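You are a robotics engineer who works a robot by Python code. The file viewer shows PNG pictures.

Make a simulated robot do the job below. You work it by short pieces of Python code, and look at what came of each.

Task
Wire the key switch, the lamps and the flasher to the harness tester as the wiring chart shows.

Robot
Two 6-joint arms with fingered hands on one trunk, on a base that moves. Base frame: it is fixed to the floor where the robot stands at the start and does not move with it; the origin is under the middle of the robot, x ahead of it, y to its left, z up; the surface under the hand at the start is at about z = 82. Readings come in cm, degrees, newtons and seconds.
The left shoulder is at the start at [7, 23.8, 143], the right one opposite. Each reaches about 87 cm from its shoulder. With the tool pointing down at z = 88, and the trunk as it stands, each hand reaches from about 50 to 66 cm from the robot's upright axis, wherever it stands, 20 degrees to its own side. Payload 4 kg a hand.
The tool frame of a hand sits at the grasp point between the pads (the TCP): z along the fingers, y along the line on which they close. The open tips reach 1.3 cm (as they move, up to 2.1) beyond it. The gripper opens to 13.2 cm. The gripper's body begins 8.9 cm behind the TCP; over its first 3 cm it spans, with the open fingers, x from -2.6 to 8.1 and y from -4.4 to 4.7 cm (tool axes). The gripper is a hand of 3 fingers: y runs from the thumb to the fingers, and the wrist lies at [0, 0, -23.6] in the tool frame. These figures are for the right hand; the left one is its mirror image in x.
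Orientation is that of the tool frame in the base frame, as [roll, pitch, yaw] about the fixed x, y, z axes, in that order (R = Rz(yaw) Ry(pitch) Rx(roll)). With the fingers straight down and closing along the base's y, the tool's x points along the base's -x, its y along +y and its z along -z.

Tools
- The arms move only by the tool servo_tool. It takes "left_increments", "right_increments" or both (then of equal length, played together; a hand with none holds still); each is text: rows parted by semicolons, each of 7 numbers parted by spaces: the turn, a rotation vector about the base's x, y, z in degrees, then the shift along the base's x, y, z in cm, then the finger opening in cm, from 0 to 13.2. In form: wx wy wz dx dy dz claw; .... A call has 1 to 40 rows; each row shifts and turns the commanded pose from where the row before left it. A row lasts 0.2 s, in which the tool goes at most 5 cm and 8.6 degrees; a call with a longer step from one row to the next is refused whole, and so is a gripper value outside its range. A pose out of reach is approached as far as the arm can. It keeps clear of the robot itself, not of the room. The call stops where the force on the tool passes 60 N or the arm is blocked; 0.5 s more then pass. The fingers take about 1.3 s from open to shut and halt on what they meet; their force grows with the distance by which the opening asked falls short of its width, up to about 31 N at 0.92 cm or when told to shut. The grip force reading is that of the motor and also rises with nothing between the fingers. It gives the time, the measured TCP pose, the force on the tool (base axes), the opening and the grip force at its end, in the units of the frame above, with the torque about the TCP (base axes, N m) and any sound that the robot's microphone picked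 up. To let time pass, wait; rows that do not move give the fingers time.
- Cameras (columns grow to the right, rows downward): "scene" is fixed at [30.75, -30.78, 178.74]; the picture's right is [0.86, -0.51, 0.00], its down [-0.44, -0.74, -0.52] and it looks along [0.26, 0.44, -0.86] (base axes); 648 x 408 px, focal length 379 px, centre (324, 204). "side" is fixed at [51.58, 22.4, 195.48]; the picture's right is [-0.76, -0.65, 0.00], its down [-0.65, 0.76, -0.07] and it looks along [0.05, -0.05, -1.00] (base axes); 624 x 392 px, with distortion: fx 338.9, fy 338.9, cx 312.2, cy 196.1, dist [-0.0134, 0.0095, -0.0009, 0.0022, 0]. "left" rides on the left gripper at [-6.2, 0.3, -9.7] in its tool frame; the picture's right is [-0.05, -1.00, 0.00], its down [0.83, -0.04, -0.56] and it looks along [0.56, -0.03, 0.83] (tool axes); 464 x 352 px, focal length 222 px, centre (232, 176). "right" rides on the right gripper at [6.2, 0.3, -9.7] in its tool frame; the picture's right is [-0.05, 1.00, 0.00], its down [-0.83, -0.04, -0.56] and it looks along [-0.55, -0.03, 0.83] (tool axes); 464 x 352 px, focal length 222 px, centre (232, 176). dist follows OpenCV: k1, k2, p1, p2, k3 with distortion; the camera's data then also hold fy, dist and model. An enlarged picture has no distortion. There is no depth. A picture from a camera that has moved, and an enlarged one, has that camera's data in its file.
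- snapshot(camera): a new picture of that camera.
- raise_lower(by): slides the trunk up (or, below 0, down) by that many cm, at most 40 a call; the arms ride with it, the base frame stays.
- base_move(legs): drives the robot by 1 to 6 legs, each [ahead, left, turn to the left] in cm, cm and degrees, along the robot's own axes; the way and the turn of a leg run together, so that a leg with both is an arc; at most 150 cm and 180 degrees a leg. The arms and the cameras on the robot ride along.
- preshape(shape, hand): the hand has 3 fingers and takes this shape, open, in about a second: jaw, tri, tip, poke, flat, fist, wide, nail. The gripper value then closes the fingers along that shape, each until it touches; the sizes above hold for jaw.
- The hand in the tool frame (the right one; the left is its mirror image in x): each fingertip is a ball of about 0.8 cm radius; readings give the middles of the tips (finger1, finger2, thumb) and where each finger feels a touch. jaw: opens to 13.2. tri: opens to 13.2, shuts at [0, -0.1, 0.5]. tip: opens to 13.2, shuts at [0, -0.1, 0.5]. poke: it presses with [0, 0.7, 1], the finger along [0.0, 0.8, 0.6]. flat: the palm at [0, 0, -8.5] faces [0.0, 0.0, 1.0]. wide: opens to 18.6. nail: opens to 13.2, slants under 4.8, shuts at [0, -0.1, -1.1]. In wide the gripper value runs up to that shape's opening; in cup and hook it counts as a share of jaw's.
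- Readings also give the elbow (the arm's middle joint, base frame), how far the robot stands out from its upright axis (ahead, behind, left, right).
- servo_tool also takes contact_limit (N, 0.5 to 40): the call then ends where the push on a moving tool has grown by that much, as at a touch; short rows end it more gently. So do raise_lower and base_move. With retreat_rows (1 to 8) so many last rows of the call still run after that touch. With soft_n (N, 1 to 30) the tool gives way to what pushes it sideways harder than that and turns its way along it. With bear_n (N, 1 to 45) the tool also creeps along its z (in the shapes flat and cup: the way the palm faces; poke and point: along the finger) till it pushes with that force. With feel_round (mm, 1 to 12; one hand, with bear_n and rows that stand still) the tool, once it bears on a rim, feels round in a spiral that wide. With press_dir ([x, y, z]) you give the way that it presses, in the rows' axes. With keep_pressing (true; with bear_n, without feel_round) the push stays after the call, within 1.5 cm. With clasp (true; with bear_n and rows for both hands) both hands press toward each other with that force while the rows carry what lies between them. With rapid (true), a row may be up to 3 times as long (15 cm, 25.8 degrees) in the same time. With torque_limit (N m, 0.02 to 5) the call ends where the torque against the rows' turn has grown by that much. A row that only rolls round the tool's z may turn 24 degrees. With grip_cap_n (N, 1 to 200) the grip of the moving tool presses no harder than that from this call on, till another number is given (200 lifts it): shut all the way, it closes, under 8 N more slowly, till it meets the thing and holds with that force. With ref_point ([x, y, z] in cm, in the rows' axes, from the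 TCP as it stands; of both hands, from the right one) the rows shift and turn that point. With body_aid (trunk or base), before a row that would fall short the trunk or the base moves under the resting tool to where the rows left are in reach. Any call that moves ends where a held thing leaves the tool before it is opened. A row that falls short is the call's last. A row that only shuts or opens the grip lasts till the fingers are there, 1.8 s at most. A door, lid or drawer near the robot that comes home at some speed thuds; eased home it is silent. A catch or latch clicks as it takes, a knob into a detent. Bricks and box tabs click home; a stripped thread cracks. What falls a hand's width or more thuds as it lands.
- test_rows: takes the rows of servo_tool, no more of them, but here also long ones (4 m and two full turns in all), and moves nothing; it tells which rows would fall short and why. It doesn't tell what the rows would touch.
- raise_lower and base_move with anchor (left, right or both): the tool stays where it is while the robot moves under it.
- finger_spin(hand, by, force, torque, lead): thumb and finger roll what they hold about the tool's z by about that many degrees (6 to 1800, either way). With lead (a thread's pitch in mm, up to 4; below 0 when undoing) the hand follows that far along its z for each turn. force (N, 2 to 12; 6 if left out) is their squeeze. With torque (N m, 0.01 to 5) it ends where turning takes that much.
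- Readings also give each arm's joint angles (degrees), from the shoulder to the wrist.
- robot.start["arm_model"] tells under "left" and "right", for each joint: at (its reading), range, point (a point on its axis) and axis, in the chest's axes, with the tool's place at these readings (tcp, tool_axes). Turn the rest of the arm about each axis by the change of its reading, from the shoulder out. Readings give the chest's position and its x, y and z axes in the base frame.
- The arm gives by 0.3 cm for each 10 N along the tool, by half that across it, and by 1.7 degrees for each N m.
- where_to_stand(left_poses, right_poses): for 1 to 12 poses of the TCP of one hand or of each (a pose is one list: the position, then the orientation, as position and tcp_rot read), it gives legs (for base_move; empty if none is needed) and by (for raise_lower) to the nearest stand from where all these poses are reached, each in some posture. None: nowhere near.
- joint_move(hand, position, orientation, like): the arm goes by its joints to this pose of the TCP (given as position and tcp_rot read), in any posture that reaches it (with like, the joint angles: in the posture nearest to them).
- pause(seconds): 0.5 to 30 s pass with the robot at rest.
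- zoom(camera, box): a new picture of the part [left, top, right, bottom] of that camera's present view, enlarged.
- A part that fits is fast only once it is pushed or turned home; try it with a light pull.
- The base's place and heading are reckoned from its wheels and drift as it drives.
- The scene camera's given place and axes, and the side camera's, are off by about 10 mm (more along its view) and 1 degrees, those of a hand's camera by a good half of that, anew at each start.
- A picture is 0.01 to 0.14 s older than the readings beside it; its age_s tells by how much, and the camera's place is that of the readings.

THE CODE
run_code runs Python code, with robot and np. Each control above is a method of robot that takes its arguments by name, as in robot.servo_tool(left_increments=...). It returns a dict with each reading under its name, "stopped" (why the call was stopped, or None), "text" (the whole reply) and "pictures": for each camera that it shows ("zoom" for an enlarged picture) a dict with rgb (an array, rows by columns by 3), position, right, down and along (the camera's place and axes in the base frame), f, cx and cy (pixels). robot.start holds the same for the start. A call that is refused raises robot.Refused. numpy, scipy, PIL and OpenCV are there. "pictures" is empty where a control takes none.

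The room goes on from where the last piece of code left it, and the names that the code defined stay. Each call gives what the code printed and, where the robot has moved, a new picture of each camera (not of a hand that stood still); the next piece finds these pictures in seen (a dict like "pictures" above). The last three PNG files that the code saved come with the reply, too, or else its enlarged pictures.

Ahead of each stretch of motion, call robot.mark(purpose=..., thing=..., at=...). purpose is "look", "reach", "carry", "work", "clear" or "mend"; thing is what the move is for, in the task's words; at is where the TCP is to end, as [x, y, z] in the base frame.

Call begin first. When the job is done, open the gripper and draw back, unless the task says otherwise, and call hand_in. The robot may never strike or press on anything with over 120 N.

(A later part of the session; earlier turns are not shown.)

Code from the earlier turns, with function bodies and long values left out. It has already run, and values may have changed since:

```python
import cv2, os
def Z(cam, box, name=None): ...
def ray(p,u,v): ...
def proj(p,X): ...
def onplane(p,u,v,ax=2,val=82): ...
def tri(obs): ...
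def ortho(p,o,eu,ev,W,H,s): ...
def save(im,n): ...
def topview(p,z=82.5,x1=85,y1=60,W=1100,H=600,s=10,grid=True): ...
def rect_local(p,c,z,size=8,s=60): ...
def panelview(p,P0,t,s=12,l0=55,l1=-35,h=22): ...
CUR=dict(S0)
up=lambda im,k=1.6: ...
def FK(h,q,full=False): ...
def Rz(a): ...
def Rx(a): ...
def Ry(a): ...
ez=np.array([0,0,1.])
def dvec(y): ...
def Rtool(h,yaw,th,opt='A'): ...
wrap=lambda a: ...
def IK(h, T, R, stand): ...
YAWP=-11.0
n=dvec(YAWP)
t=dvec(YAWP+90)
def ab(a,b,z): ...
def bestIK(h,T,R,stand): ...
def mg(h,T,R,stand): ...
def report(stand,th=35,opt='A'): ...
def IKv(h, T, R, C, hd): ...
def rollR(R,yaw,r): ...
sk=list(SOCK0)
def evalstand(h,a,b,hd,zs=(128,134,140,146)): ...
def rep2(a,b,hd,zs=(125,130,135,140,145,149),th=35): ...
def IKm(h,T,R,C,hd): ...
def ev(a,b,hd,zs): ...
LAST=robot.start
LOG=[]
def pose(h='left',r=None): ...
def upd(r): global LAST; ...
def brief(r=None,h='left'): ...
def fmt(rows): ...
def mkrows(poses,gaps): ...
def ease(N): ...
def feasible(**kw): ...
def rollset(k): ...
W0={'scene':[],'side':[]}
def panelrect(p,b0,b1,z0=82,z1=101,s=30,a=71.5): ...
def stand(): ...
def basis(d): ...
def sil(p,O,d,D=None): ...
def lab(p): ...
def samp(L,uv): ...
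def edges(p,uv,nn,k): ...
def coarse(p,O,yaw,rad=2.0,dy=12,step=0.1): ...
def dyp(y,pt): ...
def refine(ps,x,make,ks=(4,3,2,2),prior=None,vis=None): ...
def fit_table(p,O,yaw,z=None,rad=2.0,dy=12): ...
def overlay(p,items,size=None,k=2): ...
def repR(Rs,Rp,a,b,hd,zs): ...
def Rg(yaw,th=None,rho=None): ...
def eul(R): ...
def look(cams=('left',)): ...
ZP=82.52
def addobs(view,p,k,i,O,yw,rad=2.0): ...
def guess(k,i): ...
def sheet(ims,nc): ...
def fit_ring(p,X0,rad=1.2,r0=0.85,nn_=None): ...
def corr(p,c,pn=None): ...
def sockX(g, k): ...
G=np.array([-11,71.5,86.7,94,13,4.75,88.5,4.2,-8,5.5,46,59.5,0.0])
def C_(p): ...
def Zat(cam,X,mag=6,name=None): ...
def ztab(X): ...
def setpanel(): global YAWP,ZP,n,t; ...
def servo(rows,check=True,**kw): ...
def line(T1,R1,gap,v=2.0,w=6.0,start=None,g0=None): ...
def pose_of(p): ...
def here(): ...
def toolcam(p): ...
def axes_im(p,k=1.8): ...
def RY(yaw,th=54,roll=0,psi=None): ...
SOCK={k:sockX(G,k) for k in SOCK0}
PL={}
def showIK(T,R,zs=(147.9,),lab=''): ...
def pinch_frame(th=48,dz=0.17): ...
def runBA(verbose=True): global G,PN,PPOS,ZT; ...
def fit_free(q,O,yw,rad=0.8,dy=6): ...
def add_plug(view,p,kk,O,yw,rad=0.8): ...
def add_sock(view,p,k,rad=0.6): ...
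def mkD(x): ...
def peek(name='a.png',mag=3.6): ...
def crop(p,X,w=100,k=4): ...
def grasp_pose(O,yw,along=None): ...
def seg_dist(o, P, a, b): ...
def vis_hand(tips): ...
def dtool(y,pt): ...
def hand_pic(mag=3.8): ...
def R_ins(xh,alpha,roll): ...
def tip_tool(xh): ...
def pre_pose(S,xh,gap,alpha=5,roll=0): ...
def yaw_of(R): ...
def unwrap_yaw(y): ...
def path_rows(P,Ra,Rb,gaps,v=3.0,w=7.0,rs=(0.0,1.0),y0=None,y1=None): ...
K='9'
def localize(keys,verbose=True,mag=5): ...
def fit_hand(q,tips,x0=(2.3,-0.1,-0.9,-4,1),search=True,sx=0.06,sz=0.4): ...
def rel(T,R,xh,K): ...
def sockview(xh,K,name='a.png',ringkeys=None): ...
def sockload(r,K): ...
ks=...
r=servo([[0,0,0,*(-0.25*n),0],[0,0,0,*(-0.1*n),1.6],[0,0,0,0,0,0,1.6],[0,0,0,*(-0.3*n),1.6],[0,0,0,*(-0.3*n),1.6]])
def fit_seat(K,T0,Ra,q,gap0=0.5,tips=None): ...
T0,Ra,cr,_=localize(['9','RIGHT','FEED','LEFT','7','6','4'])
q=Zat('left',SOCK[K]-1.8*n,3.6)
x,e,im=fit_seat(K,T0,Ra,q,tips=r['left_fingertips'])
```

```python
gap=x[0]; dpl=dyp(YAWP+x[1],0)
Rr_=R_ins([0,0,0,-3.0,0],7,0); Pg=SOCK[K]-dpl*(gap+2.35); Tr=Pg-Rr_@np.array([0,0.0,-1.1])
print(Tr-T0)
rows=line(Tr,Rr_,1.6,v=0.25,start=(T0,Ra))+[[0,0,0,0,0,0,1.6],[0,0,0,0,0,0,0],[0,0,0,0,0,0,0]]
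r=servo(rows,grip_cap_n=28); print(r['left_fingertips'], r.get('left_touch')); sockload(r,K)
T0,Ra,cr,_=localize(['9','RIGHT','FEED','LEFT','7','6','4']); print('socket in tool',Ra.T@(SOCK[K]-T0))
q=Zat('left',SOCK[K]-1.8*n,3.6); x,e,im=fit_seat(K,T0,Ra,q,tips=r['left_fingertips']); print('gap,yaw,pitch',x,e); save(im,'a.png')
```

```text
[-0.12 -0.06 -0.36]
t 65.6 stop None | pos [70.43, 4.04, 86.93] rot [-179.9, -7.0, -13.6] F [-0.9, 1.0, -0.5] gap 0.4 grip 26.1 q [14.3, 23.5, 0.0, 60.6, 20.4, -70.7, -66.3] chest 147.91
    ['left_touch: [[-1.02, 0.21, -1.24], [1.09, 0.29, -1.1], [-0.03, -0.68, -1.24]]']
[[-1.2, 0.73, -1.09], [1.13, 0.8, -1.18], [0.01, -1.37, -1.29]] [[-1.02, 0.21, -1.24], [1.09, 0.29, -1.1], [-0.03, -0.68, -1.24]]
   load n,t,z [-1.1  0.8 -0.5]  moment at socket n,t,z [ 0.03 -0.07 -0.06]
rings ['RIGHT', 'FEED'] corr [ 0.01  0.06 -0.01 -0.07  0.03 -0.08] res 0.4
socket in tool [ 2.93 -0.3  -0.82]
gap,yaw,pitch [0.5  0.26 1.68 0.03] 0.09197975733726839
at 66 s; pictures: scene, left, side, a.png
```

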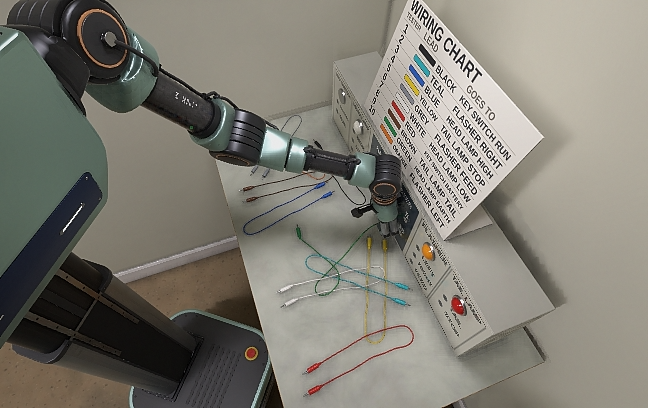

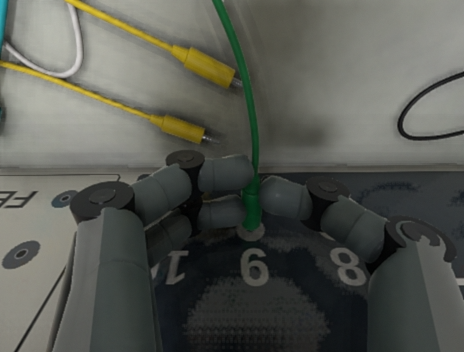

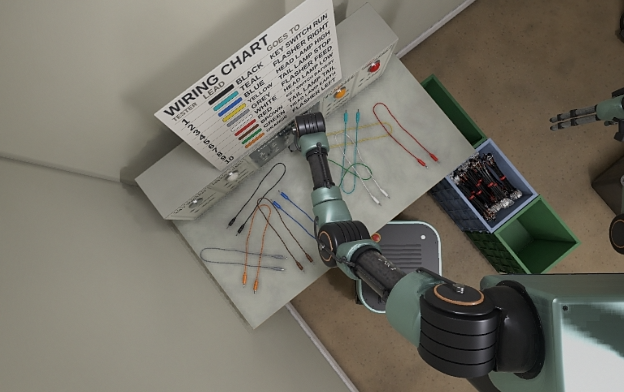

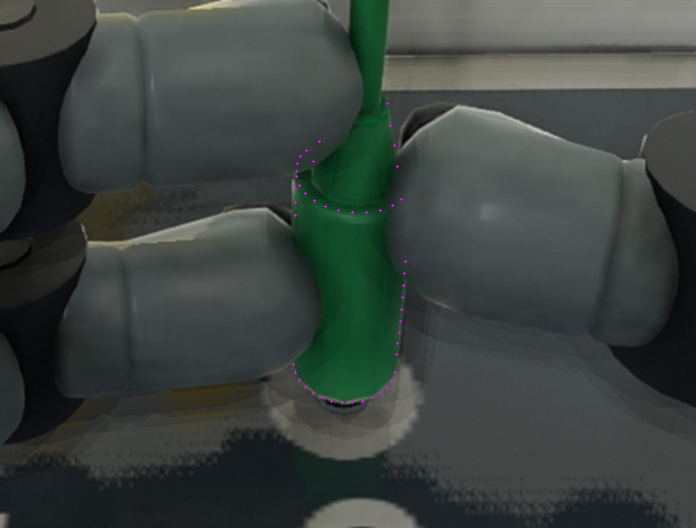

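```python
robot.mark(purpose='work',thing='green lead plug into tester socket 9',at=(pose()[0]+0.55*n).tolist())
ims=[]
for Fp in (10,16,22):
    r=servo([[0,0,0,0,0,0.02,0]]*4,bear_n=Fp,press_dir=n.tolist()); print(r['left_fingertips'], r.get('left_touch')); sockload(r,K)
    T0,Ra,cr,_=localize(['RIGHT','FEED','LEFT','7','6','4'],verbose=False); print('   socket in tool',Ra.T@(SOCK[K]-T0))
    q=Zat('left',SOCK[K]-1.8*n,3.6); x,e,im=fit_seat(K,T0,Ra,q,tips=r['left_fingertips']); print('   gap,yaw,pitch',x,e); ims.append(im[:,150:550])
    if x[0]<0.15 or np.linalg.norm(r['left_torque'])>0.5 or r.get('left_touch') is None: break
save(np.hstack(ims),'a.png')
```

```text
t 66.7 stop None | pos [70.49, 3.97, 87.07] rot [-179.9, -6.7, -13.5] F [-8.9, 1.3, 1.1] gap 0.31 grip 28.3 q [15.3, 23.5, 0.0, 59.1, 20.4, -70.6, -66.9] chest 148.06
    ['left_touch: [[-1.0, 0.17, -1.1], [1.09, 0.31, -0.98], [0.07, -0.68, -1.11]]']
[[-1.2, 0.73, -1.09], [1.13, 0.8, -1.18], [-0.04, -1.19, -1.29]] [[-1.0, 0.17, -1.1], [1.09, 0.31, -0.98], [0.07, -0.68, -1.11]]
   load n,t,z [-9.  -0.3  1.1]  moment at socket n,t,z [-0.02  0.02  0.02]
   socket in tool [ 2.78 -0.28 -0.82]
   gap,yaw,pitch [0.4  0.57 2.59 0.03] 0.0
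t 67.8 stop None | pos [71.12, 3.82, 86.96] rot [-179.8, -6.6, -13.4] F [-13.1, 3.8, 1.5] gap 0.29 grip 27.5 q [16.7, 23.5, 0.0, 56.9, 20.3, -70.2, -67.6] chest 147.96
    ['left_touch: [[-1.06, 0.22, -1.13], [1.17, 0.28, -1.0], [0.02, -0.79, -1.17]]', 'heard: snap']
[[-1.2, 0.73, -1.09], [1.18, 0.76, -1.11], [-0.04, -1.19, -1.29]] [[-1.06, 0.22, -1.13], [1.17, 0.28, -1.0], [0.02, -0.79, -1.17]]
   load n,t,z [-13.6   1.4   1.5]  moment at socket n,t,z [-0.01  0.06 -0.08]
   socket in tool [ 2.28 -0.27 -0.88]
   gap,yaw,pitch [ 0.04  0.61  0.23 -0.01] 0.0
at 68 s; pictures: scene, left, side, a.png
```

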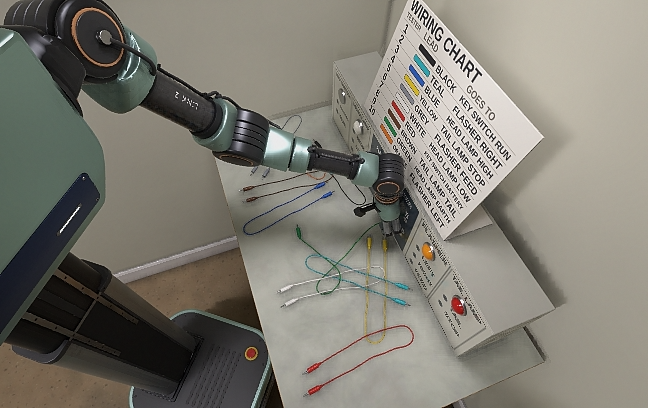

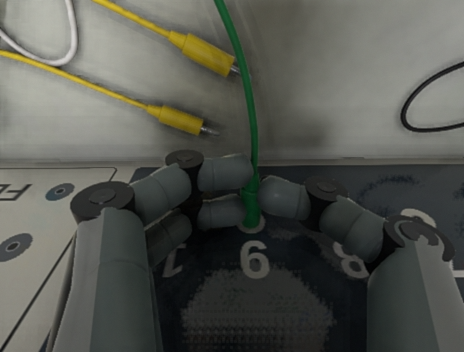

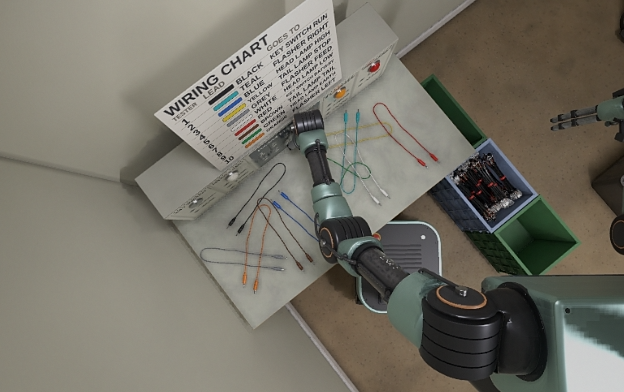

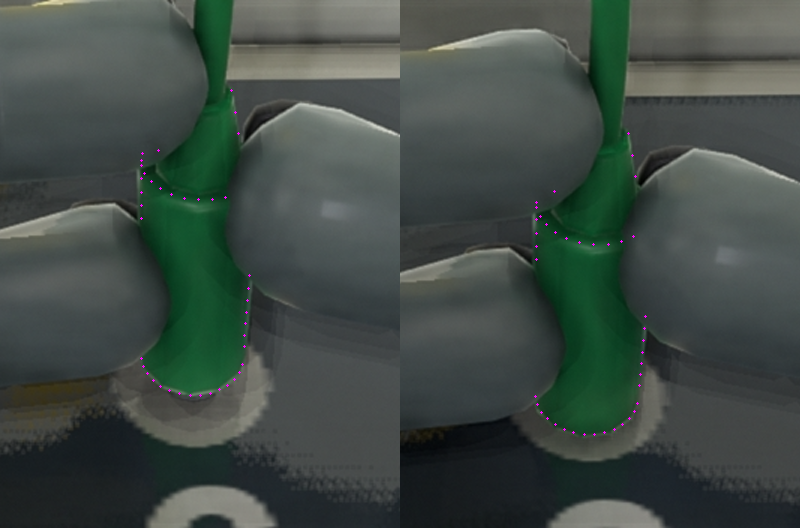

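```python
DONE={'9':'green'}
def hand_spheres(g):
    y0=(g+1.7)/2; S=[]
    def chain(pts):
        for (a,ra),(b,rb) in zip(pts[:-1],pts[1:]):
            for f in np.linspace(0,1,4)[:-1]: S.append([*(np.array(a)*(1-f)+np.array(b)*f),ra*(1-f)+rb*f])
        S.append([*pts[-1][0],pts[-1][1]])
    for x in (-1.2,1.2): chain([((x,y0,-1.12),.75),((x,y0+2.15,-1.62),.85),((x,y0*.55+4.85,-4.7),.95),((x,3.3,-9.3),1.0)])
    chain([((0,-y0,-1.2),.87),((0,-y0-2.2,-1.6),.95),((0,-y0*.55-4.65,-4.55),1.05),((0,-3.2,-9.3),1.1)])
    for y in (-1.9,0,2.0): S+= [[0,y,-11.6,2.75],[0,y*.6,-13.5,2.75]]
    S+=[[-6.8,.3,-10.3,1.6],[-4.6,.3,-11.5,.8],[0,0,-16.8,3.35],[0,0,-19,3.35],[0,0,-23.6,4.6]]
    return np.array(S)
def arm_spheres(T,R):
    s=bestIK('left',T,R,stand())
    if s is None: return None,None
    q,el,m=s; W=T-23.63*R[:,2]; f=(el-W)/np.linalg.norm(el-W); ax=np.cross(f,R[:,2]); ax/=np.linalg.norm(ax)+1e-9
    return np.array([[*(W+ax*2.2),4.9],[*(W-ax*2.2),4.9],[*(W+f*7),5.0],[*(W+f*14),4.0],[*(W+f*22),4.5],[*el,7.0]]),s
def clearance(T,R,g,skip=None,arm=True):
    S=hand_spheres(g); X=T+S[:,:3]@R.T; r=S[:,3]; nh=len(S); s=None
    if arm:
        A,s=arm_spheres(T,R)
        if A is not None: X=np.vstack([X,A[:,:3]]); r=np.r_[r,A[:,3]]
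    a,b,z=G[1]-X@n,X@t,X[:,2]; top=ZT[0]+22.3; c={}
    c['panel']=(np.hypot(np.maximum(a,-1e9)*(z<=top)+np.maximum(a,0)*(z>top),np.maximum(z-top,0))*np.where((a<0)&(z<=top),-1,1)-r).min()
    hi=z>top-2; c['chart']=((a+0.6+0.25*np.maximum(z-top,0))-r)[hi].min() if hi.any() else 99
    c['wall']=(68.6-b-r).min(); c['table']=(z-r-ZT[0])[12:].min() if False else (z-r-ZT[0]).min()
    lam=[]
    for k in ('TAIL','LEFT','HIGH','BATT'):
        L=SOCK[k]-3.45*t+5.0*ez; rad=np.hypot((X-L)@t,(X-L)[:,2])
        lam.append((np.hypot(np.maximum(rad-2.4,0),np.maximum(a-(0.85 if k=='BATT' else 0.6),0))-r).min())
        if k!='BATT': lam.append((np.hypot(rad,a-0.6)-1.85-r).min())
    c['lamp']=min(lam); pl=[99]
    for k in DONE:
        if k!=skip: pl.append((np.hypot(np.hypot((X-SOCK[k])@t,(X-SOCK[k])[:,2]),np.maximum(a-4.0,0))-0.53-r).min())
    c['plugs']=min(pl); c['ik']=-99 if s is None else min(s[2],s[0][3]-20,(80-s[0][1])*0.6)
    return c
XH0=np.array([2.3,-0.1,-0.68,-4,0.5])
def home_pose(K,xh,alpha,roll,gap=0):
    R=R_ins(xh,alpha,roll); c=np.array(xh[:3])-xh[0]*dtool(xh[3],xh[4]); return SOCK[K]-(gap+xh[0])*n-R@c,R
for K_ in ('EARTH','LOW','HIGH','RUN','BATT','FEED','RIGHT','LEFT','STOP','TAIL'):
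    o=[]
    for ro in range(-60,61,10):
        T_,R_=home_pose(K_,XH0,6.5,ro); c=clearance(T_,R_,1.7); w=min(c[k] for k in ('lamp','wall','table'))
        o.append(f"{ro}:{w:.1f}/{c['ik']:.0f}")
    print(K_,' '.join(o))
for K_ in ('1','3','5','6','8','10'): print(K_,{k:round(v,1) for k,v in clearance(*home_pose(K_,XH0,6.5,0),1.7).items()})
look(('scene','side')); save(topview(C_(CUR['scene']),ZP,x1=80,H=520),'a.png')
```

```text
EARTH -60:-0.6/-99 -50:0.1/-99 -40:-0.1/-99 -30:-0.1/-99 -20:0.5/-99 -10:0.4/-99 0:-0.6/8 10:-1.3/17 20:-1.5/18 30:-0.7/14 40:0.3/-4 50:0.2/-99 60:-0.5/-99
LOW -60:-0.3/-99 -50:-0.1/-99 -40:-0.2/-99 -30:-0.2/-99 -20:-0.2/-99 -10:-0.7/16 0:-1.1/18 10:-1.2/19 20:-1.4/22 30:-1.5/25 40:-1.1/25 50:-0.2/12 60:0.1/-99
HIGH -60:-0.3/-99 -50:-0.4/-99 -40:-1.0/-99 -30:-1.4/-99 -20:-1.5/14 -10:-0.8/13 0:-0.6/13 10:-0.1/15 20:0.5/18 30:1.0/22 40:1.0/25 50:0.6/29 60:0.1/17
RUN -60:-13.4/-99 -50:-11.1/-99 -40:-8.3/-99 -30:-5.1/-99 -20:-1.5/-99 -10:0.3/-99 0:0.1/-99 10:-0.1/-99 20:-0.2/5 30:-0.2/9 40:-0.2/4 50:0.1/-99 60:-1.4/-99
BATT -60:-13.4/-99 -50:-11.1/-99 -40:-8.3/-99 -30:-5.1/-99 -20:-1.5/-99 -10:-0.1/-99 0:0.1/-99 10:0.3/13 20:0.5/14 30:0.9/16 40:0.9/19 50:0.9/19 60:0.2/2
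FEED -60:-0.6/-99 -50:0.1/-99 -40:0.7/-99 -30:1.3/13 -20:1.8/17 -10:0.4/15 0:-0.6/5 10:-1.3/-99 20:-1.5/-99 30:-0.7/-99 40:0.0/-99 50:-1.8/-99 60:-0.9/-99
RIGHT -60:1.6/-99 -50:0.8/11 -40:0.2/24 -30:0.1/31 -20:-0.2/33 -10:-0.7/31 0:-1.1/26 10:-1.2/14 20:-1.4/-99 30:-1.5/-99 40:-1.1/-99 50:-0.2/-99 60:-1.3/-99
LEFT -60:0.1/16 -50:-0.4/30 -40:-1.0/32 -30:-1.4/33 -20:-1.5/35 -10:-0.8/38 0:-0.6/35 10:-0.1/29 20:0.5/14 30:1.0/-99 40:1.0/-99 50:0.6/-99 60:0.1/-99
STOP -60:-0.9/-99 -50:-1.3/-99 -40:-1.5/-2 -30:-0.8/6 -20:-0.2/-0 -10:-0.7/-99 0:-1.1/-99 10:-1.2/-99 20:-1.4/-99 30:-1.5/-99 40:-1.1/-99 50:-0.2/-99 60:0.1/-99
TAIL -60:-1.6/-4 -50:-1.8/17 -40:-1.0/24 -30:-1.4/25 -20:-1.5/23 -10:-0.8/14 0:-0.6/-99 10:-0.1/-99 20:0.5/-99 30:1.0/-99 40:1.0/-99 50:0.6/-99 60:0.1/-99
1 {'panel': np.float64(0.5), 'chart': np.float64(1.6), 'wall': np.float64(19.8), 'table': np.float64(12.5), 'lamp': np.float64(2.2), 'plugs': np.float64(11.4), 'ik': np.float64(19.9)}
3 {'panel': np.float64(0.5), 'chart': np.float64(1.6), 'wall': np.float64(26.7), 'table': np.float64(12.5), 'lamp': np.float64(11.0), 'plugs': np.float64(6.4), 'ik': np.float64(27.4)}
5 {'panel': np.float64(0.5), 'chart': np.float64(1.6), 'wall': np.float64(34.7), 'table': np.float64(12.5), 'lamp': np.float64(2.1), 'plugs': np.float64(6.5), 'ik': np.float64(31.2)}
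6 {'panel': np.float64(0.5), 'chart': np.float64(1.4), 'wall': np.float64(24.4), 'table': np.float64(5.5), 'lamp': np.float64(4.2), 'plugs': np.float64(7.5), 'ik': np.float64(25.1)}
8 {'panel': np.float64(0.5), 'chart': np.float64(1.4), 'wall': np.float64(30.2), 'table': np.float64(5.5), 'lamp': np.float64(12.4), 'plugs': np.float64(-0.2), 'ik': np.float64(30.8)}
10 {'panel': np.float64(0.5), 'chart': np.float64(1.3), 'wall': np.float64(37.3), 'table': np.float64(5.5), 'lamp': np.float64(4.4), 'plugs': np.float64(-0.3), 'ik': np.float64(31.9)}
at 68 s; pictures: a.png
```

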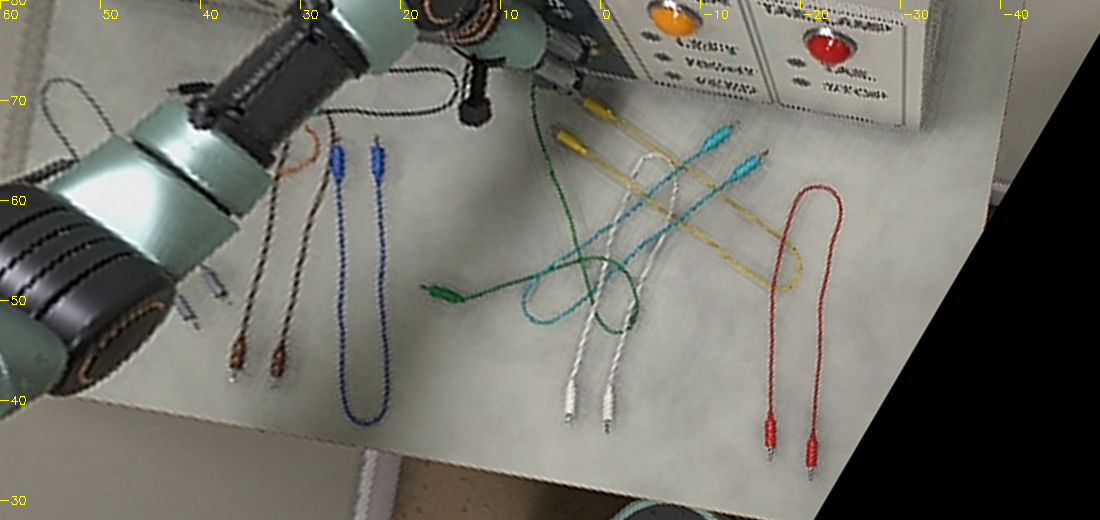

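```python
ROLLS={'EARTH':[-20,-14],'LOW':[-27],'HIGH':[20,30,40],'RUN':[0,15,30],'BATT':[15,30,40],'FEED':[-15,-25,-35],'RIGHT':[-30,-40,-50],'LEFT':[20,30],'STOP':[-22],'TAIL':[20,30]}
Ts=[];Rs=[];idx=[]
for k in sk:
    for ro in ROLLS.get(k,[-5,5]):
        for gp in (0,5):
            T_,R_=home_pose(k,XH0,8,ro,gp); Ts.append(T_); Rs.append(R_)
        idx.append(k)
for kk,(O_,y_) in PL.items():
    for dz in (0,5):
        T_,R_=grasp_pose(O_,y_); Ts.append(T_+[0,0,dz]); Rs.append(R_)
    idx.append(kk[0]+str(kk[1]))
Ts=np.array(Ts);Rs=np.array(Rs); idx=np.array(idx); un=list(dict.fromkeys(idx))
def ev2(a,b,hd,zs=(138,142,145,148.5)):
    M=np.array([IKm('left',Ts,Rs,ab(a,b,z),hd).reshape(-1,2).min(1) for z in zs]).max(0)
    return np.array([M[idx==k].max() for k in un])
res=[]
for a in range(2,24,3):
  for b in range(-6,28,3):
    for hd in range(-70,-14,6):
        m=ev2(a,b,hd); res.append((a,b,hd,m))
def top(sel,k=6):
    ii=[un.index(s) for s in sel]; rr=sorted(res,key=lambda r:-(r[3][ii].min()+0.2*np.sort(r[3][ii])[:4].mean()))
    for a,b,hd,m in rr[:k]: print((a,b,hd),' '.join(f"{un[i]}:{m[i]:.0f}" for i in np.argsort(m) if m[i]<12))
print('all'); top(un)
print('no tail'); top([u for u in un if u not in('TAIL','STOP')])
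print('no tail, red'); top([u for u in un if u not in('TAIL','STOP','red0','red1','LEFT')])
print('right'); top(['TAIL','STOP','LEFT','RIGHT','FEED','10','5','4','8','7','2','yellow0','yellow1','teal0','teal1','red0','red1','brown0','brown1'])
```

```text
all
(2, 6, -46) red1:-2 brown0:2 red0:2 LOW:3 grey1:3 black0:4 brown1:6 orange1:7 EARTH:7 grey0:9 orange0:9 TAIL:10 black1:10 RUN:12
(2, 9, -52) grey1:-4 brown0:-3 orange1:-1 grey0:1 brown1:1 red1:1 red0:5 LOW:5 black0:6 black1:7 orange0:7 EARTH:8 RUN:10 1:12
(5, 3, -46) brown0:-4 red1:-4 grey1:-2 brown1:-1 LOW:0 orange0:1 red0:1 grey0:3 orange1:5 black0:7 black1:8 EARTH:9 RUN:11 1:11
(5, 6, -46) red1:-5 brown0:-2 grey1:-2 red0:-1 orange1:1 brown1:2 grey0:3 black0:6 LOW:6 EARTH:9 black1:9 orange0:11 RUN:12
(2, 6, -52) brown0:-6 LOW:-4 grey1:-4 brown1:-2 orange0:-0 grey0:-0 orange1:2 red1:3 black0:3 EARTH:4 red0:7 black1:8 1:9 RUN:10
(5, 9, -46) red1:-6 red0:-3 orange1:-1 grey1:-1 grey0:1 brown0:1 brown1:6 orange0:8 LOW:10 white1:10 black0:11 TAIL:11
no tail
(2, 6, -46) red1:-2 brown0:2 red0:2 LOW:3 grey1:3 black0:4 brown1:6 orange1:7 EARTH:7 grey0:9 orange0:9 TAIL:10 black1:10 RUN:12
(2, 9, -46) TAIL:-99 red1:-3 red0:1 grey1:4 orange1:4 brown0:5 LOW:6 grey0:7 black0:9 brown1:10 orange0:10 black1:10 EARTH:11
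(2, 18, -52) TAIL:-99 orange1:-3 red1:-3 grey0:-2 grey1:0 red0:1 orange0:2 brown0:8 LOW:10 white1:10 teal1:10 teal0:11
(2, 12, -46) TAIL:-99 red1:-4 red0:-1 grey1:-0 grey0:1 orange1:3 LOW:8 brown0:8 orange0:9 white1:11
(2, 9, -52) grey1:-4 brown0:-3 orange1:-1 grey0:1 brown1:1 red1:1 red0:5 LOW:5 black0:6 black1:7 orange0:7 EARTH:8 RUN:10 1:12
(2, 12, -52) TAIL:-99 grey0:-4 grey1:-3 orange1:-3 brown0:0 red1:0 red0:4 orange0:4 LOW:5 brown1:5 black0:10
no tail, red
(5, 3, -34) red1:-11 red0:-8 TAIL:-1 white1:8 LOW:9 grey1:10 orange1:10 orange0:11 black0:11 grey0:12
(2, 9, -40) TAIL:-99 red1:-7 red0:-4 LOW:7 white1:9 orange1:9 grey1:10 orange0:11 teal0:11 EARTH:11 grey0:11
(2, 6, -40) TAIL:-99 red1:-6 red0:-2 LOW:7 black0:9 grey1:9 orange1:10 EARTH:10 grey0:11 brown0:11 orange0:11
(11, -3, -28) red1:-19 red0:-14 TAIL:0 white1:7 orange0:8 brown0:9 grey1:10 LOW:10 black0:11 orange1:11 grey0:11 LEFT:12 brown1:12 EARTH:12
(5, 6, -40) red1:-9 red0:-6 brown0:7 TAIL:7 grey1:7 orange1:8 white1:9 LOW:10 grey0:10 orange0:10 black0:11 brown1:11 black1:12
(8, 0, -34) red1:-14 red0:-9 TAIL:4 brown0:6 orange0:6 LOW:7 black0:8 grey1:9 brown1:10 grey0:10 white1:10 orange1:10 EARTH:10
right
(2, -6, -40) LOW:-99 EARTH:-99 RUN:-99 black1:-99 black0:-99 orange0:-99 orange1:0 red1:2 brown0:6 brown1:6 BATT:6 red0:9 grey0:11 grey1:11
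(2, -3, -40) LOW:-99 EARTH:-99 black0:-99 orange0:-9 red1:-1 RUN:2 red0:5 orange1:5 brown0:5 black1:6 brown1:7 BATT:8 grey1:10 grey0:10
(2, 3, -46) LOW:-99 brown0:-1 red1:-0 brown1:3 grey1:3 black0:5 red0:5 EARTH:6 black1:6 orange0:8 grey0:8 RUN:9 orange1:11 BATT:11
(2, 6, -46) red1:-2 brown0:2 red0:2 LOW:3 grey1:3 black0:4 brown1:6 orange1:7 EARTH:7 grey0:9 orange0:9 TAIL:10 black1:10 RUN:12
(5, -6, -40) LOW:-99 EARTH:-99 black0:-99 orange0:-3 red1:-2 orange1:0 brown0:0 brown1:1 black1:4 red0:5 RUN:6 BATT:8 grey0:10 grey1:10 1:11
(2, -6, -34) LOW:-99 EARTH:-99 RUN:-99 black1:-99 black0:-99 orange0:-3 red1:-2 red0:3 orange1:5 BATT:6 brown0:10 brown1:11 grey1:11
at 68 s; pictures: none, as the robot has not moved
```

```python
def table_for(a,b,hd,zs=(136,139,142,145,148)):
    M=np.array([IKm('left',Ts,Rs,ab(a,b,z),hd).reshape(-1,2).min(1) for z in zs])
    print((round(a,1),round(b,1),hd),'; '.join(k+':'+','.join(f"{v:.0f}" if v>-50 else 'x' for v in M[:,idx==k].max(1)) for k in un))
c=np.array(LAST['chest position']); table_for(c@n,c@t,-47.8); table_for(5,9,-40); table_for(9,12,-34)
```

```text
(np.float64(2.0), np.float64(10.4), -47.8) 1:-6,5,10,14,18; 2:11,14,17,20,23; 3:16,19,22,25,27; 4:20,22,24,26,28; 5:15,19,24,28,32; 6:12,16,19,22,24; 7:18,21,23,25,27; 8:24,26,28,29,31; 9:25,27,29,33,34; 10:25,29,32,33,34; BATT:x,-2,6,11,15; RUN:x,2,8,13,11; HIGH:9,13,17,20,23; LOW:x,1,7,x,x; EARTH:-0,7,10,4,x; LEFT:5,9,14,19,16; RIGHT:29,30,31,33,31; FEED:34,35,36,29,18; TAIL:x,x,x,x,x; STOP:29,29,28,20,6; black0:x,2,8,6,x; black1:x,x,4,9,13; grey0:x,x,x,-13,1; grey1:x,x,x,x,-0; orange0:x,x,x,-6,9; orange1:x,x,x,-18,-0; brown0:x,x,x,-11,2; brown1:x,x,x,-1,8; blue0:x,1,9,14,18; blue1:-0,8,13,17,20; green0:17,21,25,28,30; green1:17,22,25,29,31; white0:9,15,19,20,20; white1:9,10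,12,13,14; teal0:20,22,9,x,x; teal1:19,24,11,x,x; yellow0:19,24,27,15,x; yellow1:17,22,26,31,22; red0:-8,-6,-3,-1,1; red1:-12,-9,-7,-5,-2
(5, 9, -40) 1:14,17,19,22,24; 2:15,18,21,25,29; 3:19,22,26,28,30; 4:13,17,22,26,31; 5:10,14,19,24,29; 6:20,23,25,27,29; 7:22,26,30,31,32; 8:27,29,30,33,36; 9:23,28,32,35,36; 10:21,26,31,35,34; BATT:-0,7,12,16,19; RUN:2,8,12,16,19; HIGH:12,15,20,24,27; LOW:-5,5,10,8,x; EARTH:5,10,14,15,x; LEFT:7,11,15,16,16; RIGHT:35,36,37,37,33; FEED:37,36,37,31,20; TAIL:x,x,x,x,x; STOP:18,19,19,19,7; black0:1,7,11,15,x; black1:x,1,8,12,16; grey0:x,x,x,-8,5; grey1:x,x,x,-11,4; orange0:x,x,x,0,9; orange1:x,x,x,-15,5; brown0:x,x,x,-1,9; brown1:x,x,-5,7,14; blue0:4,11,15,19,22; blue1:12,16,20,23,25; green0:19,22,26,30,34; green1:16,21,27,31,36; white0:2,5,7,9,11; white1:-7,-3,-0,2,5; teal0:19,23,11,x,x; teal1:18,18,12,x,x; yellow0:16,22,27,17,-9; yellow1:13,19,24,29,24; red0:-21,-17,-14,-10,-8; red1:-24,-20,-16,-13,-10
(9, 12, -34) 1:19,23,25,27,29; 2:13,17,22,26,30; 3:8,13,18,23,28; 4:6,12,17,22,27; 5:7,12,17,22,22; 6:26,28,29,33,36; 7:23,27,32,35,36; 8:20,25,30,35,34; 9:19,24,29,28,28; 10:19,22,22,22,22; BATT:11,15,18,21,24; RUN:10,14,18,21,23; HIGH:15,18,21,24,27; LOW:1,7,12,16,19; EARTH:9,13,17,20,22; LEFT:1,2,3,4,5; RIGHT:34,33,32,31,28; FEED:27,27,26,26,22; TAIL:x,x,x,x,x; STOP:5,6,7,8,-4; black0:6,11,15,18,20; black1:-2,7,12,16,19; grey0:x,x,-5,-5,4; grey1:x,x,x,-3,1; orange0:x,x,x,1,9; orange1:x,x,x,-10,8; brown0:x,x,2,10,15; brown1:x,5,12,16,20; blue0:18,21,24,26,28; blue1:21,24,27,30,32; green0:9,15,20,26,26; green1:11,17,22,24,24; white0:-24,-18,-12,-8,-4; white1:-31,-24,-18,-13,-9; teal0:10,11,3,x,x; teal1:6,7,0,x,x; yellow0:15,21,23,19,-2; yellow1:12,17,22,23,23; red0:-34,-28,-24,-20,-16; red1:-33,-29,-24,-21,x
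at 68 s; pictures: none, as the robot has not moved
```

```python
RO={'EARTH':-17,'LOW':-27,'HIGH':28,'RUN':0,'BATT':25,'FEED':-20,'RIGHT':-38,'LEFT':25,'STOP':-22,'TAIL':25}
D0=dict(DONE)
for k in sk:
    o=[]
    for ro in ([RO[k]] if k in RO else [-10,0,10]):
        T_,R_=home_pose(k,XH0,7.5,ro); bl=[]
        for j in sk:
            if j==k: continue
            DONE.clear(); DONE[j]=1; c=clearance(T_,R_,1.15,arm=False)['plugs']
            if c<0.5: bl.append(f'{j}({c:.1f})')
        o.append(f'{ro}: '+' '.join(bl))
    print(k,'|',' | '.join(o))
DONE.clear(); DONE.update(D0)
# lamp and key heights from the two fixed cameras
ims=[]
for p,k in ((W0['scene'][1],'LEFT'),(W0['side'][1],'LEFT'),(W0['scene'][5],'BATT'),(W0['side'][5],'BATT')):
    p['cam']='scene' if p['rgb'].shape[1]==648 else 'side'; q=C_(p); L=SOCK[k]-3.45*t+5.0*ez; im,o=crop(p,L-n,80,2.2)
    an=np.linspace(0,2*np.pi,24)
    rings=[(0,2.4),(0.85,2.1)] if k=='BATT' else [(0,2.4),(0.6,1.85),(1.5,1.6),(2.2,.93),(2.45,0)]
    for h_,r_ in rings:
        for a_ in an: cv2.circle(im,tuple(((proj(q,L-h_*n+r_*(np.cos(a_)*t+np.sin(a_)*ez))-o)*2.2).astype(int)),1,(0,255,255),-1)
    ims.append(im)
save(np.hstack(ims),'a.png')
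```

```text
1 | -10:  | 0: 2(0.0) | 10: 2(-0.4)
2 | -10: 1(-0.6) | 0: 1(-0.2) 3(0.0) | 10: 1(0.4) 3(-0.4)
3 | -10: 2(-0.6) | 0: 2(-0.2) 4(0.0) | 10: 2(0.4) 4(-0.4)
4 | -10: 3(-0.6) | 0: 3(-0.2) 5(0.0) | 10: 3(0.4) 5(-0.4)
5 | -10: 4(-0.6) | 0: 4(-0.2) | 10: 4(0.4)
6 | -10: 2(-0.5) | 0: 2(-1.0) 7(0.0) | 10: 2(-0.6) 7(-0.4)
7 | -10: 1(-0.8) 3(-0.5) 6(-0.6) | 0: 1(-1.0) 3(-1.0) 6(-0.2) 8(0.0) | 10: 1(-0.4) 3(-0.6) 6(0.4) 8(-0.4)
8 | -10: 2(-0.8) 4(-0.5) 7(-0.6) | 0: 2(-1.0) 4(-1.0) 7(-0.2) 9(0.0) | 10: 2(-0.4) 4(-0.6) 7(0.4) 9(-0.4)
9 | -10: 3(-0.8) 5(-0.5) 8(-0.6) | 0: 3(-1.0) 5(-1.0) 8(-0.2) 10(0.0) | 10: 3(-0.4) 5(-0.6) 8(0.4) 10(-0.4)
10 | -10: 4(-0.8) 9(-0.6) | 0: 4(-1.0) 9(-0.2) | 10: 4(-0.4) 9(0.4) LEFT(0.3) RIGHT(0.4)
BATT | 25: 
RUN | 0: 
HIGH | 28: 
LOW | -27: 
EARTH | -17: HIGH(-0.2)
LEFT | 25: 
RIGHT | -38: 5(-1.3) 10(-0.2)
FEED | -20: 5(-1.4) 10(-0.4) LEFT(-0.3)
TAIL | 25: 
STOP | -22:
at 68 s; pictures: a.png
```

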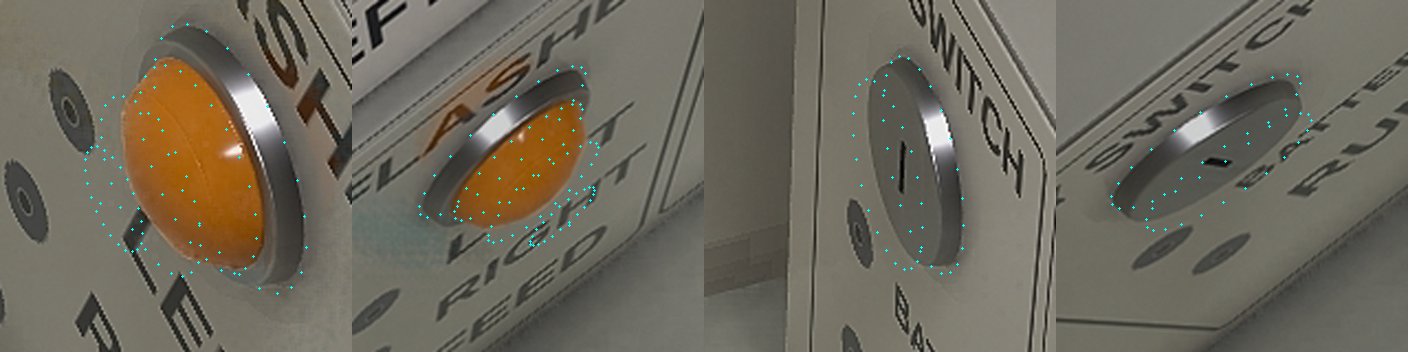

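```python
def clearance(T,R,g,skip=None,arm=True,st=None):
    S=hand_spheres(g); X=T+S[:,:3]@R.T; r=S[:,3]; s=None
    if arm:
        s=bestIK('left',T,R,st or stand())
        if s is not None:
            q,el,m=s; W=T-23.63*R[:,2]; f=(el-W)/np.linalg.norm(el-W); ax=np.cross(f,R[:,2]); ax/=np.linalg.norm(ax)+1e-9
            A=np.array([[*(W+ax*2.2),4.9],[*(W-ax*2.2),4.9],[*(W+f*7),5.0],[*(W+f*14),4.0],[*(W+f*22),4.5],[*el,7.0]]); X=np.vstack([X,A[:,:3]]); r=np.r_[r,A[:,3]]
    a,b,z=G[1]-X@n,X@t,X[:,2]; top=ZT[0]+22.3; c={}
    c['panel']=(np.where(z<=top,a,np.hypot(np.maximum(a,0),z-top))-r).min()
    hi=z>top; c['chart']=((a+0.6+0.25*np.maximum(z-top,0))-r)[hi].min() if hi.any() else 99
    c['wall']=(68.6-b-r).min(); c['table']=(z-r-81.95).min(); lam=[]
    for k in ('TAIL','LEFT','HIGH','BATT'):
        L=SOCK[k]-3.45*t+4.9*ez; rad=np.hypot((X-L)@t,(X-L)[:,2])
        lam.append((np.hypot(np.maximum(rad-2.4,0),np.maximum(a-0.55,0))-r).min())
        if k!='BATT': lam.append((np.hypot(rad,a+0.15)-2.0-r).min())
    c['lamp']=min(lam); pl=[99]
    for k in DONE:
        if k!=skip: pl.append((np.hypot(np.hypot((X-SOCK[k])@t,(X-SOCK[k])[:,2]),np.maximum(a-3.6,0))-0.53-r).min())
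    c['plugs']=min(pl); c['ik']=-99 if s is None else min(s[2],s[0][3]-20,(84-s[0][1]))
    return c
def check_path(ps,gaps,skip=None,st=None,show=True):
    cs=[clearance(T,R,g,skip,st=st) for (T,R),g in zip(ps[1:],gaps)]
    qs=[bestIK('left',T,R,st or stand()) for T,R in ps]
    jump=max([abs(a[0]-b[0]).max() for a,b in zip(qs[:-1],qs[1:]) if a and b]+[0])
    w={k:round(float(min(c[k] for c in cs)),1) for k in cs[0]}; w['jump']=round(float(jump))
    if show: print('   path',len(cs),'rows',w)
    return w
for K_ in ('EARTH','LOW','HIGH','RUN','BATT','FEED','RIGHT','LEFT','STOP','TAIL'):
    print(K_,' '.join(f"{ro}:{clearance(*home_pose(K_,XH0,6.5,ro),1.3,arm=False)['lamp']:.1f}" for ro in range(-45,46,5)))
def locate(guess,yw,rad=1.5,dy=12,cams=('side','scene'),show=True):
    look(cams); out=[]; ims=[]
    for c in cams:
        p=Zat(c,np.r_[guess[:2],ZP]-1.3*dvec(yw),6); q=C_(p); O,y,sc,e=fit_table(q,guess,yw,rad=rad,dy=dy); out.append((sc,O,y,c)); ims.append(overlay(q,[(O,dvec(y))],260,2))
        print('   locate',c,O,round(y,1),round(float(sc),1),round(e,2))
    if show: save(np.hstack(ims),'l.png')
    out.sort(key=lambda o:-o[0]); return out[0][1],out[0][2]
O,yw=locate(np.array([51.3,16.3,ZP]),73,cams=('scene','side'))
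```

```text
EARTH -45:0.2 -40:0.2 -35:0.2 -30:0.2 -25:0.3 -20:0.8 -15:1.2 -10:0.7 -5:0.2 0:-0.1 5:-0.6 10:-0.7 15:-0.8 20:-0.9 25:-0.7 30:-0.4 35:-0.0 40:0.5 45:1.0
LOW -45:0.1 -40:0.1 -35:0.1 -30:0.1 -25:0.2 -20:0.1 -15:-0.1 -10:-0.3 -5:-0.4 0:-0.5 5:-0.5 10:-0.7 15:-0.7 20:-0.8 25:-0.8 30:-0.9 35:-0.9 40:-0.6 45:-0.2
HIGH -45:-0.3 -40:-0.5 -35:-0.7 -30:-0.9 -25:-1.0 -20:-0.9 -15:-0.8 -10:-0.5 -5:-0.3 0:-0.2 5:-0.0 10:0.3 15:0.5 20:0.7 25:0.9 30:1.1 35:1.1 40:1.1 45:1.1
RUN -45:0.6 -40:0.5 -35:0.5 -30:0.5 -25:0.5 -20:0.6 -15:0.6 -10:0.6 -5:0.5 0:0.4 5:0.3 10:0.2 15:0.2 20:0.1 25:0.1 30:0.1 35:0.1 40:0.1 45:0.1
BATT -45:0.1 -40:0.1 -35:0.1 -30:0.1 -25:0.1 -20:0.1 -15:0.2 -10:0.2 -5:0.2 0:0.3 5:0.4 10:0.6 15:0.6 20:0.7 25:0.9 30:1.1 35:1.1 40:1.1 45:1.1
FEED -45:3.3 -40:3.3 -35:3.1 -30:2.8 -25:2.5 -20:1.8 -15:1.2 -10:0.7 -5:0.2 0:-0.1 5:-0.6 10:-0.7 15:-0.8 20:-0.9 25:-0.7 30:-0.4 35:-0.0 40:0.4 45:-0.6
RIGHT -45:0.6 -40:0.5 -35:0.4 -30:0.4 -25:0.2 -20:0.1 -15:-0.1 -10:-0.3 -5:-0.4 0:-0.5 5:-0.5 10:-0.7 15:-0.7 20:-0.8 25:-0.8 30:-0.9 35:-0.9 40:-0.6 45:-0.2
LEFT -45:-0.3 -40:-0.5 -35:-0.7 -30:-0.9 -25:-1.0 -20:-0.9 -15:-0.8 -10:-0.5 -5:-0.3 0:-0.2 5:-0.0 10:0.3 15:0.5 20:0.7 25:0.9 30:1.1 35:1.1 40:1.1 45:1.1
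STOP -45:-0.8 -40:-0.9 -35:-0.6 -30:-0.4 -25:0.0 -20:0.1 -15:-0.1 -10:-0.3 -5:-0.4 0:-0.5 5:-0.5 10:-0.7 15:-0.7 20:-0.8 25:-0.8 30:-0.9 35:-0.9 40:-0.6 45:-0.2
TAIL -45:-0.9 -40:-0.5 -35:-0.7 -30:-0.9 -25:-1.0 -20:-0.9 -15:-0.8 -10:-0.5 -5:-0.3 0:-0.2 5:-0.0 10:0.3 15:0.5 20:0.7 25:0.9 30:1.1 35:1.1 40:1.1 45:1.1
   locate scene [51.05 16.65 82.67] 72.5 4.6 0.18
   locate side [49.87 16.49 82.67] 60.8 2.1 0.08
at 68 s; pictures: l.png
```

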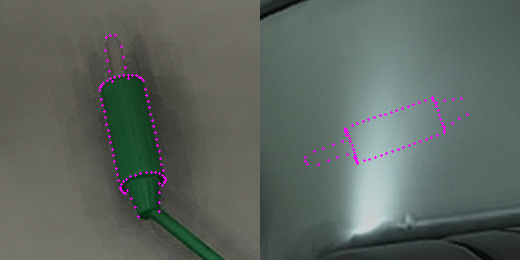

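```python
ZTOUCH=81.64
def grasp_pose(O,yw,along=2.35,twist=0.0):
    R=Rtool('left',yw+twist,0); P=np.array(O,float)-along*dvec(yw); P[2]=ZTOUCH
    return P,R
def ydir(R0_,R1_,T0,T1,st=None):
    """start and end yaw, unwrapped so that the last joint does not wrap"""
    q0=bestIK('left',T0,R0_,stand()); q1=bestIK('left',T1,R1_,st or stand()); y0=yaw_of(R0_); y1=yaw_of(R1_)
    dq=q1[0][6]-q0[0][6]; k=np.round((dq-(y1-y0))/360); return y0,y1+360*k
def release_rows(g):
    F=np.array(LAST['left_force']); u=max(0,-F@n)/20
    return [[0,0,0,*(-0.6*u*n),0],[0,0,0,*(-0.4*u*n),g],[0,0,0,0,0,0,g]]
def transit(O,yw,hover=2.6,grel=1.5,side=0.4,twist=0,zmin=89,rs=(0.15,0.88),via=None,run=True,release=True,gend=1.6):
    Tg,Rg_=grasp_pose(O,yw,twist=twist); Th=Tg+hover*ez+side*dvec(yw+90); T0,Ra=here()
    P=[T0,T0-1.6*n+0.25*ez,T0-4.5*n+1.8*ez] if release else [T0]
    zc=max(zmin,Th[2]+2,min(P[-1][2]+1,92))
    if via is not None: P+=[np.array(v,float) for v in via]
    else:
        m=0.45*P[-1]+0.55*Th; m[2]=zc; 
        if m@n>62: m=m-(m@n-62)*n
        P.append(m); e=0.1*m+0.9*Th; e[2]=Th[2]+2.2; P.append(e)
    P.append(Th)
    y0,y1=ydir(Ra,Rg_,T0,Th)
    rows,ps=path_rows(P,Ra,Rg_,lambda u:grel if u<0.25 else gend,v=3.6,w=7.8,rs=rs,y0=y0,y1=y1)
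    w=check_path(ps,[r_[6] for r_ in rows],skip=K if release else None)
    if release: rows=release_rows(grel)+rows
    if run:
        assert w['ik']>0 and w['jump']<25 and min(w['panel'],w['lamp'],w['plugs'],w['wall'],w['chart'])>-0.25, w
        for i in range(0,len(rows),40): r=servo(rows[i:i+40])
    return rows,Tg
def mark_next(what,Tg): robot.mark(purpose='reach',thing=what,at=[round(float(v),1) for v in Tg])
def leave(O,yw,what,**kw):
    rows,Tg=transit(O,yw,run=False,**kw)
    robot.mark(purpose='reach',thing=what,at=[round(float(v),1) for v in Tg])
    transit(O,yw,**kw)
leave(O,yw,'second green plug',hover=8.6,grel=1.6,side=0)
r=upd(robot.raise_lower(by=-6)); brief()
def see_plug(O,yw,rad=0.9,dy=9,name='a.png'):
    look(); q=Zat('left',O-1.6*dvec(yw),3.0); O2,y2,sc,e=fit_table(C_(q),O,yw,rad=rad,dy=dy); T,R=pose_of(q)
    print('   seen',O2,round(y2,1),round(float(sc),1),round(e,2),'in tool',R.T@(O2-T),'TCP z cam/read',T[2].round(2),LAST['left_position'][2]); save(overlay(C_(q),[(O2,dvec(y2))],k=1.3),name); return O2,y2
O,yw=see_plug(O,yw)
look(('side',)); qs=Zat('side',SOCK['9']-2*n,6); save(crop(qs,SOCK['9']-2*n,80,3)[0],'b.png')
```

```text
path 16 rows {'panel': 1.1, 'chart': 1.9, 'wall': 16.6, 'table': 5.4, 'lamp': 8.4, 'plugs': 99.0, 'ik': 28.2, 'jump': 10}
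   path 16 rows {'panel': 1.1, 'chart': 1.9, 'wall': 16.6, 'table': 5.4, 'lamp': 8.4, 'plugs': 99.0, 'ik': 28.2, 'jump': 10}
t 72.0 stop None | pos [50.15, 14.26, 90.51] rot [-179.6, -0.6, 72.5] F [0.2, 0.0, 0.3] gap 1.67 grip 0.0 q [-26.7, 32.9, 0.0, 108.7, 29.4, -79.9, 40.6] chest 147.96
t 73.3 stop None | pos [50.16, 14.26, 84.5] rot [-179.7, -0.5, 72.4] F [-0.7, -0.2, -0.1] gap 1.67 grip 0.0 q [-26.5, 32.6, 0.0, 108.3, 29.1, -79.7, 40.3] chest 142.15
   seen [51.08 16.7  82.67] 72.1 5.1 0.42 in tool [2.49 0.15 1.85] TCP z cam/read 84.5 84.5
at 73 s; pictures: scene, right, left, side, a.png, b.png
```

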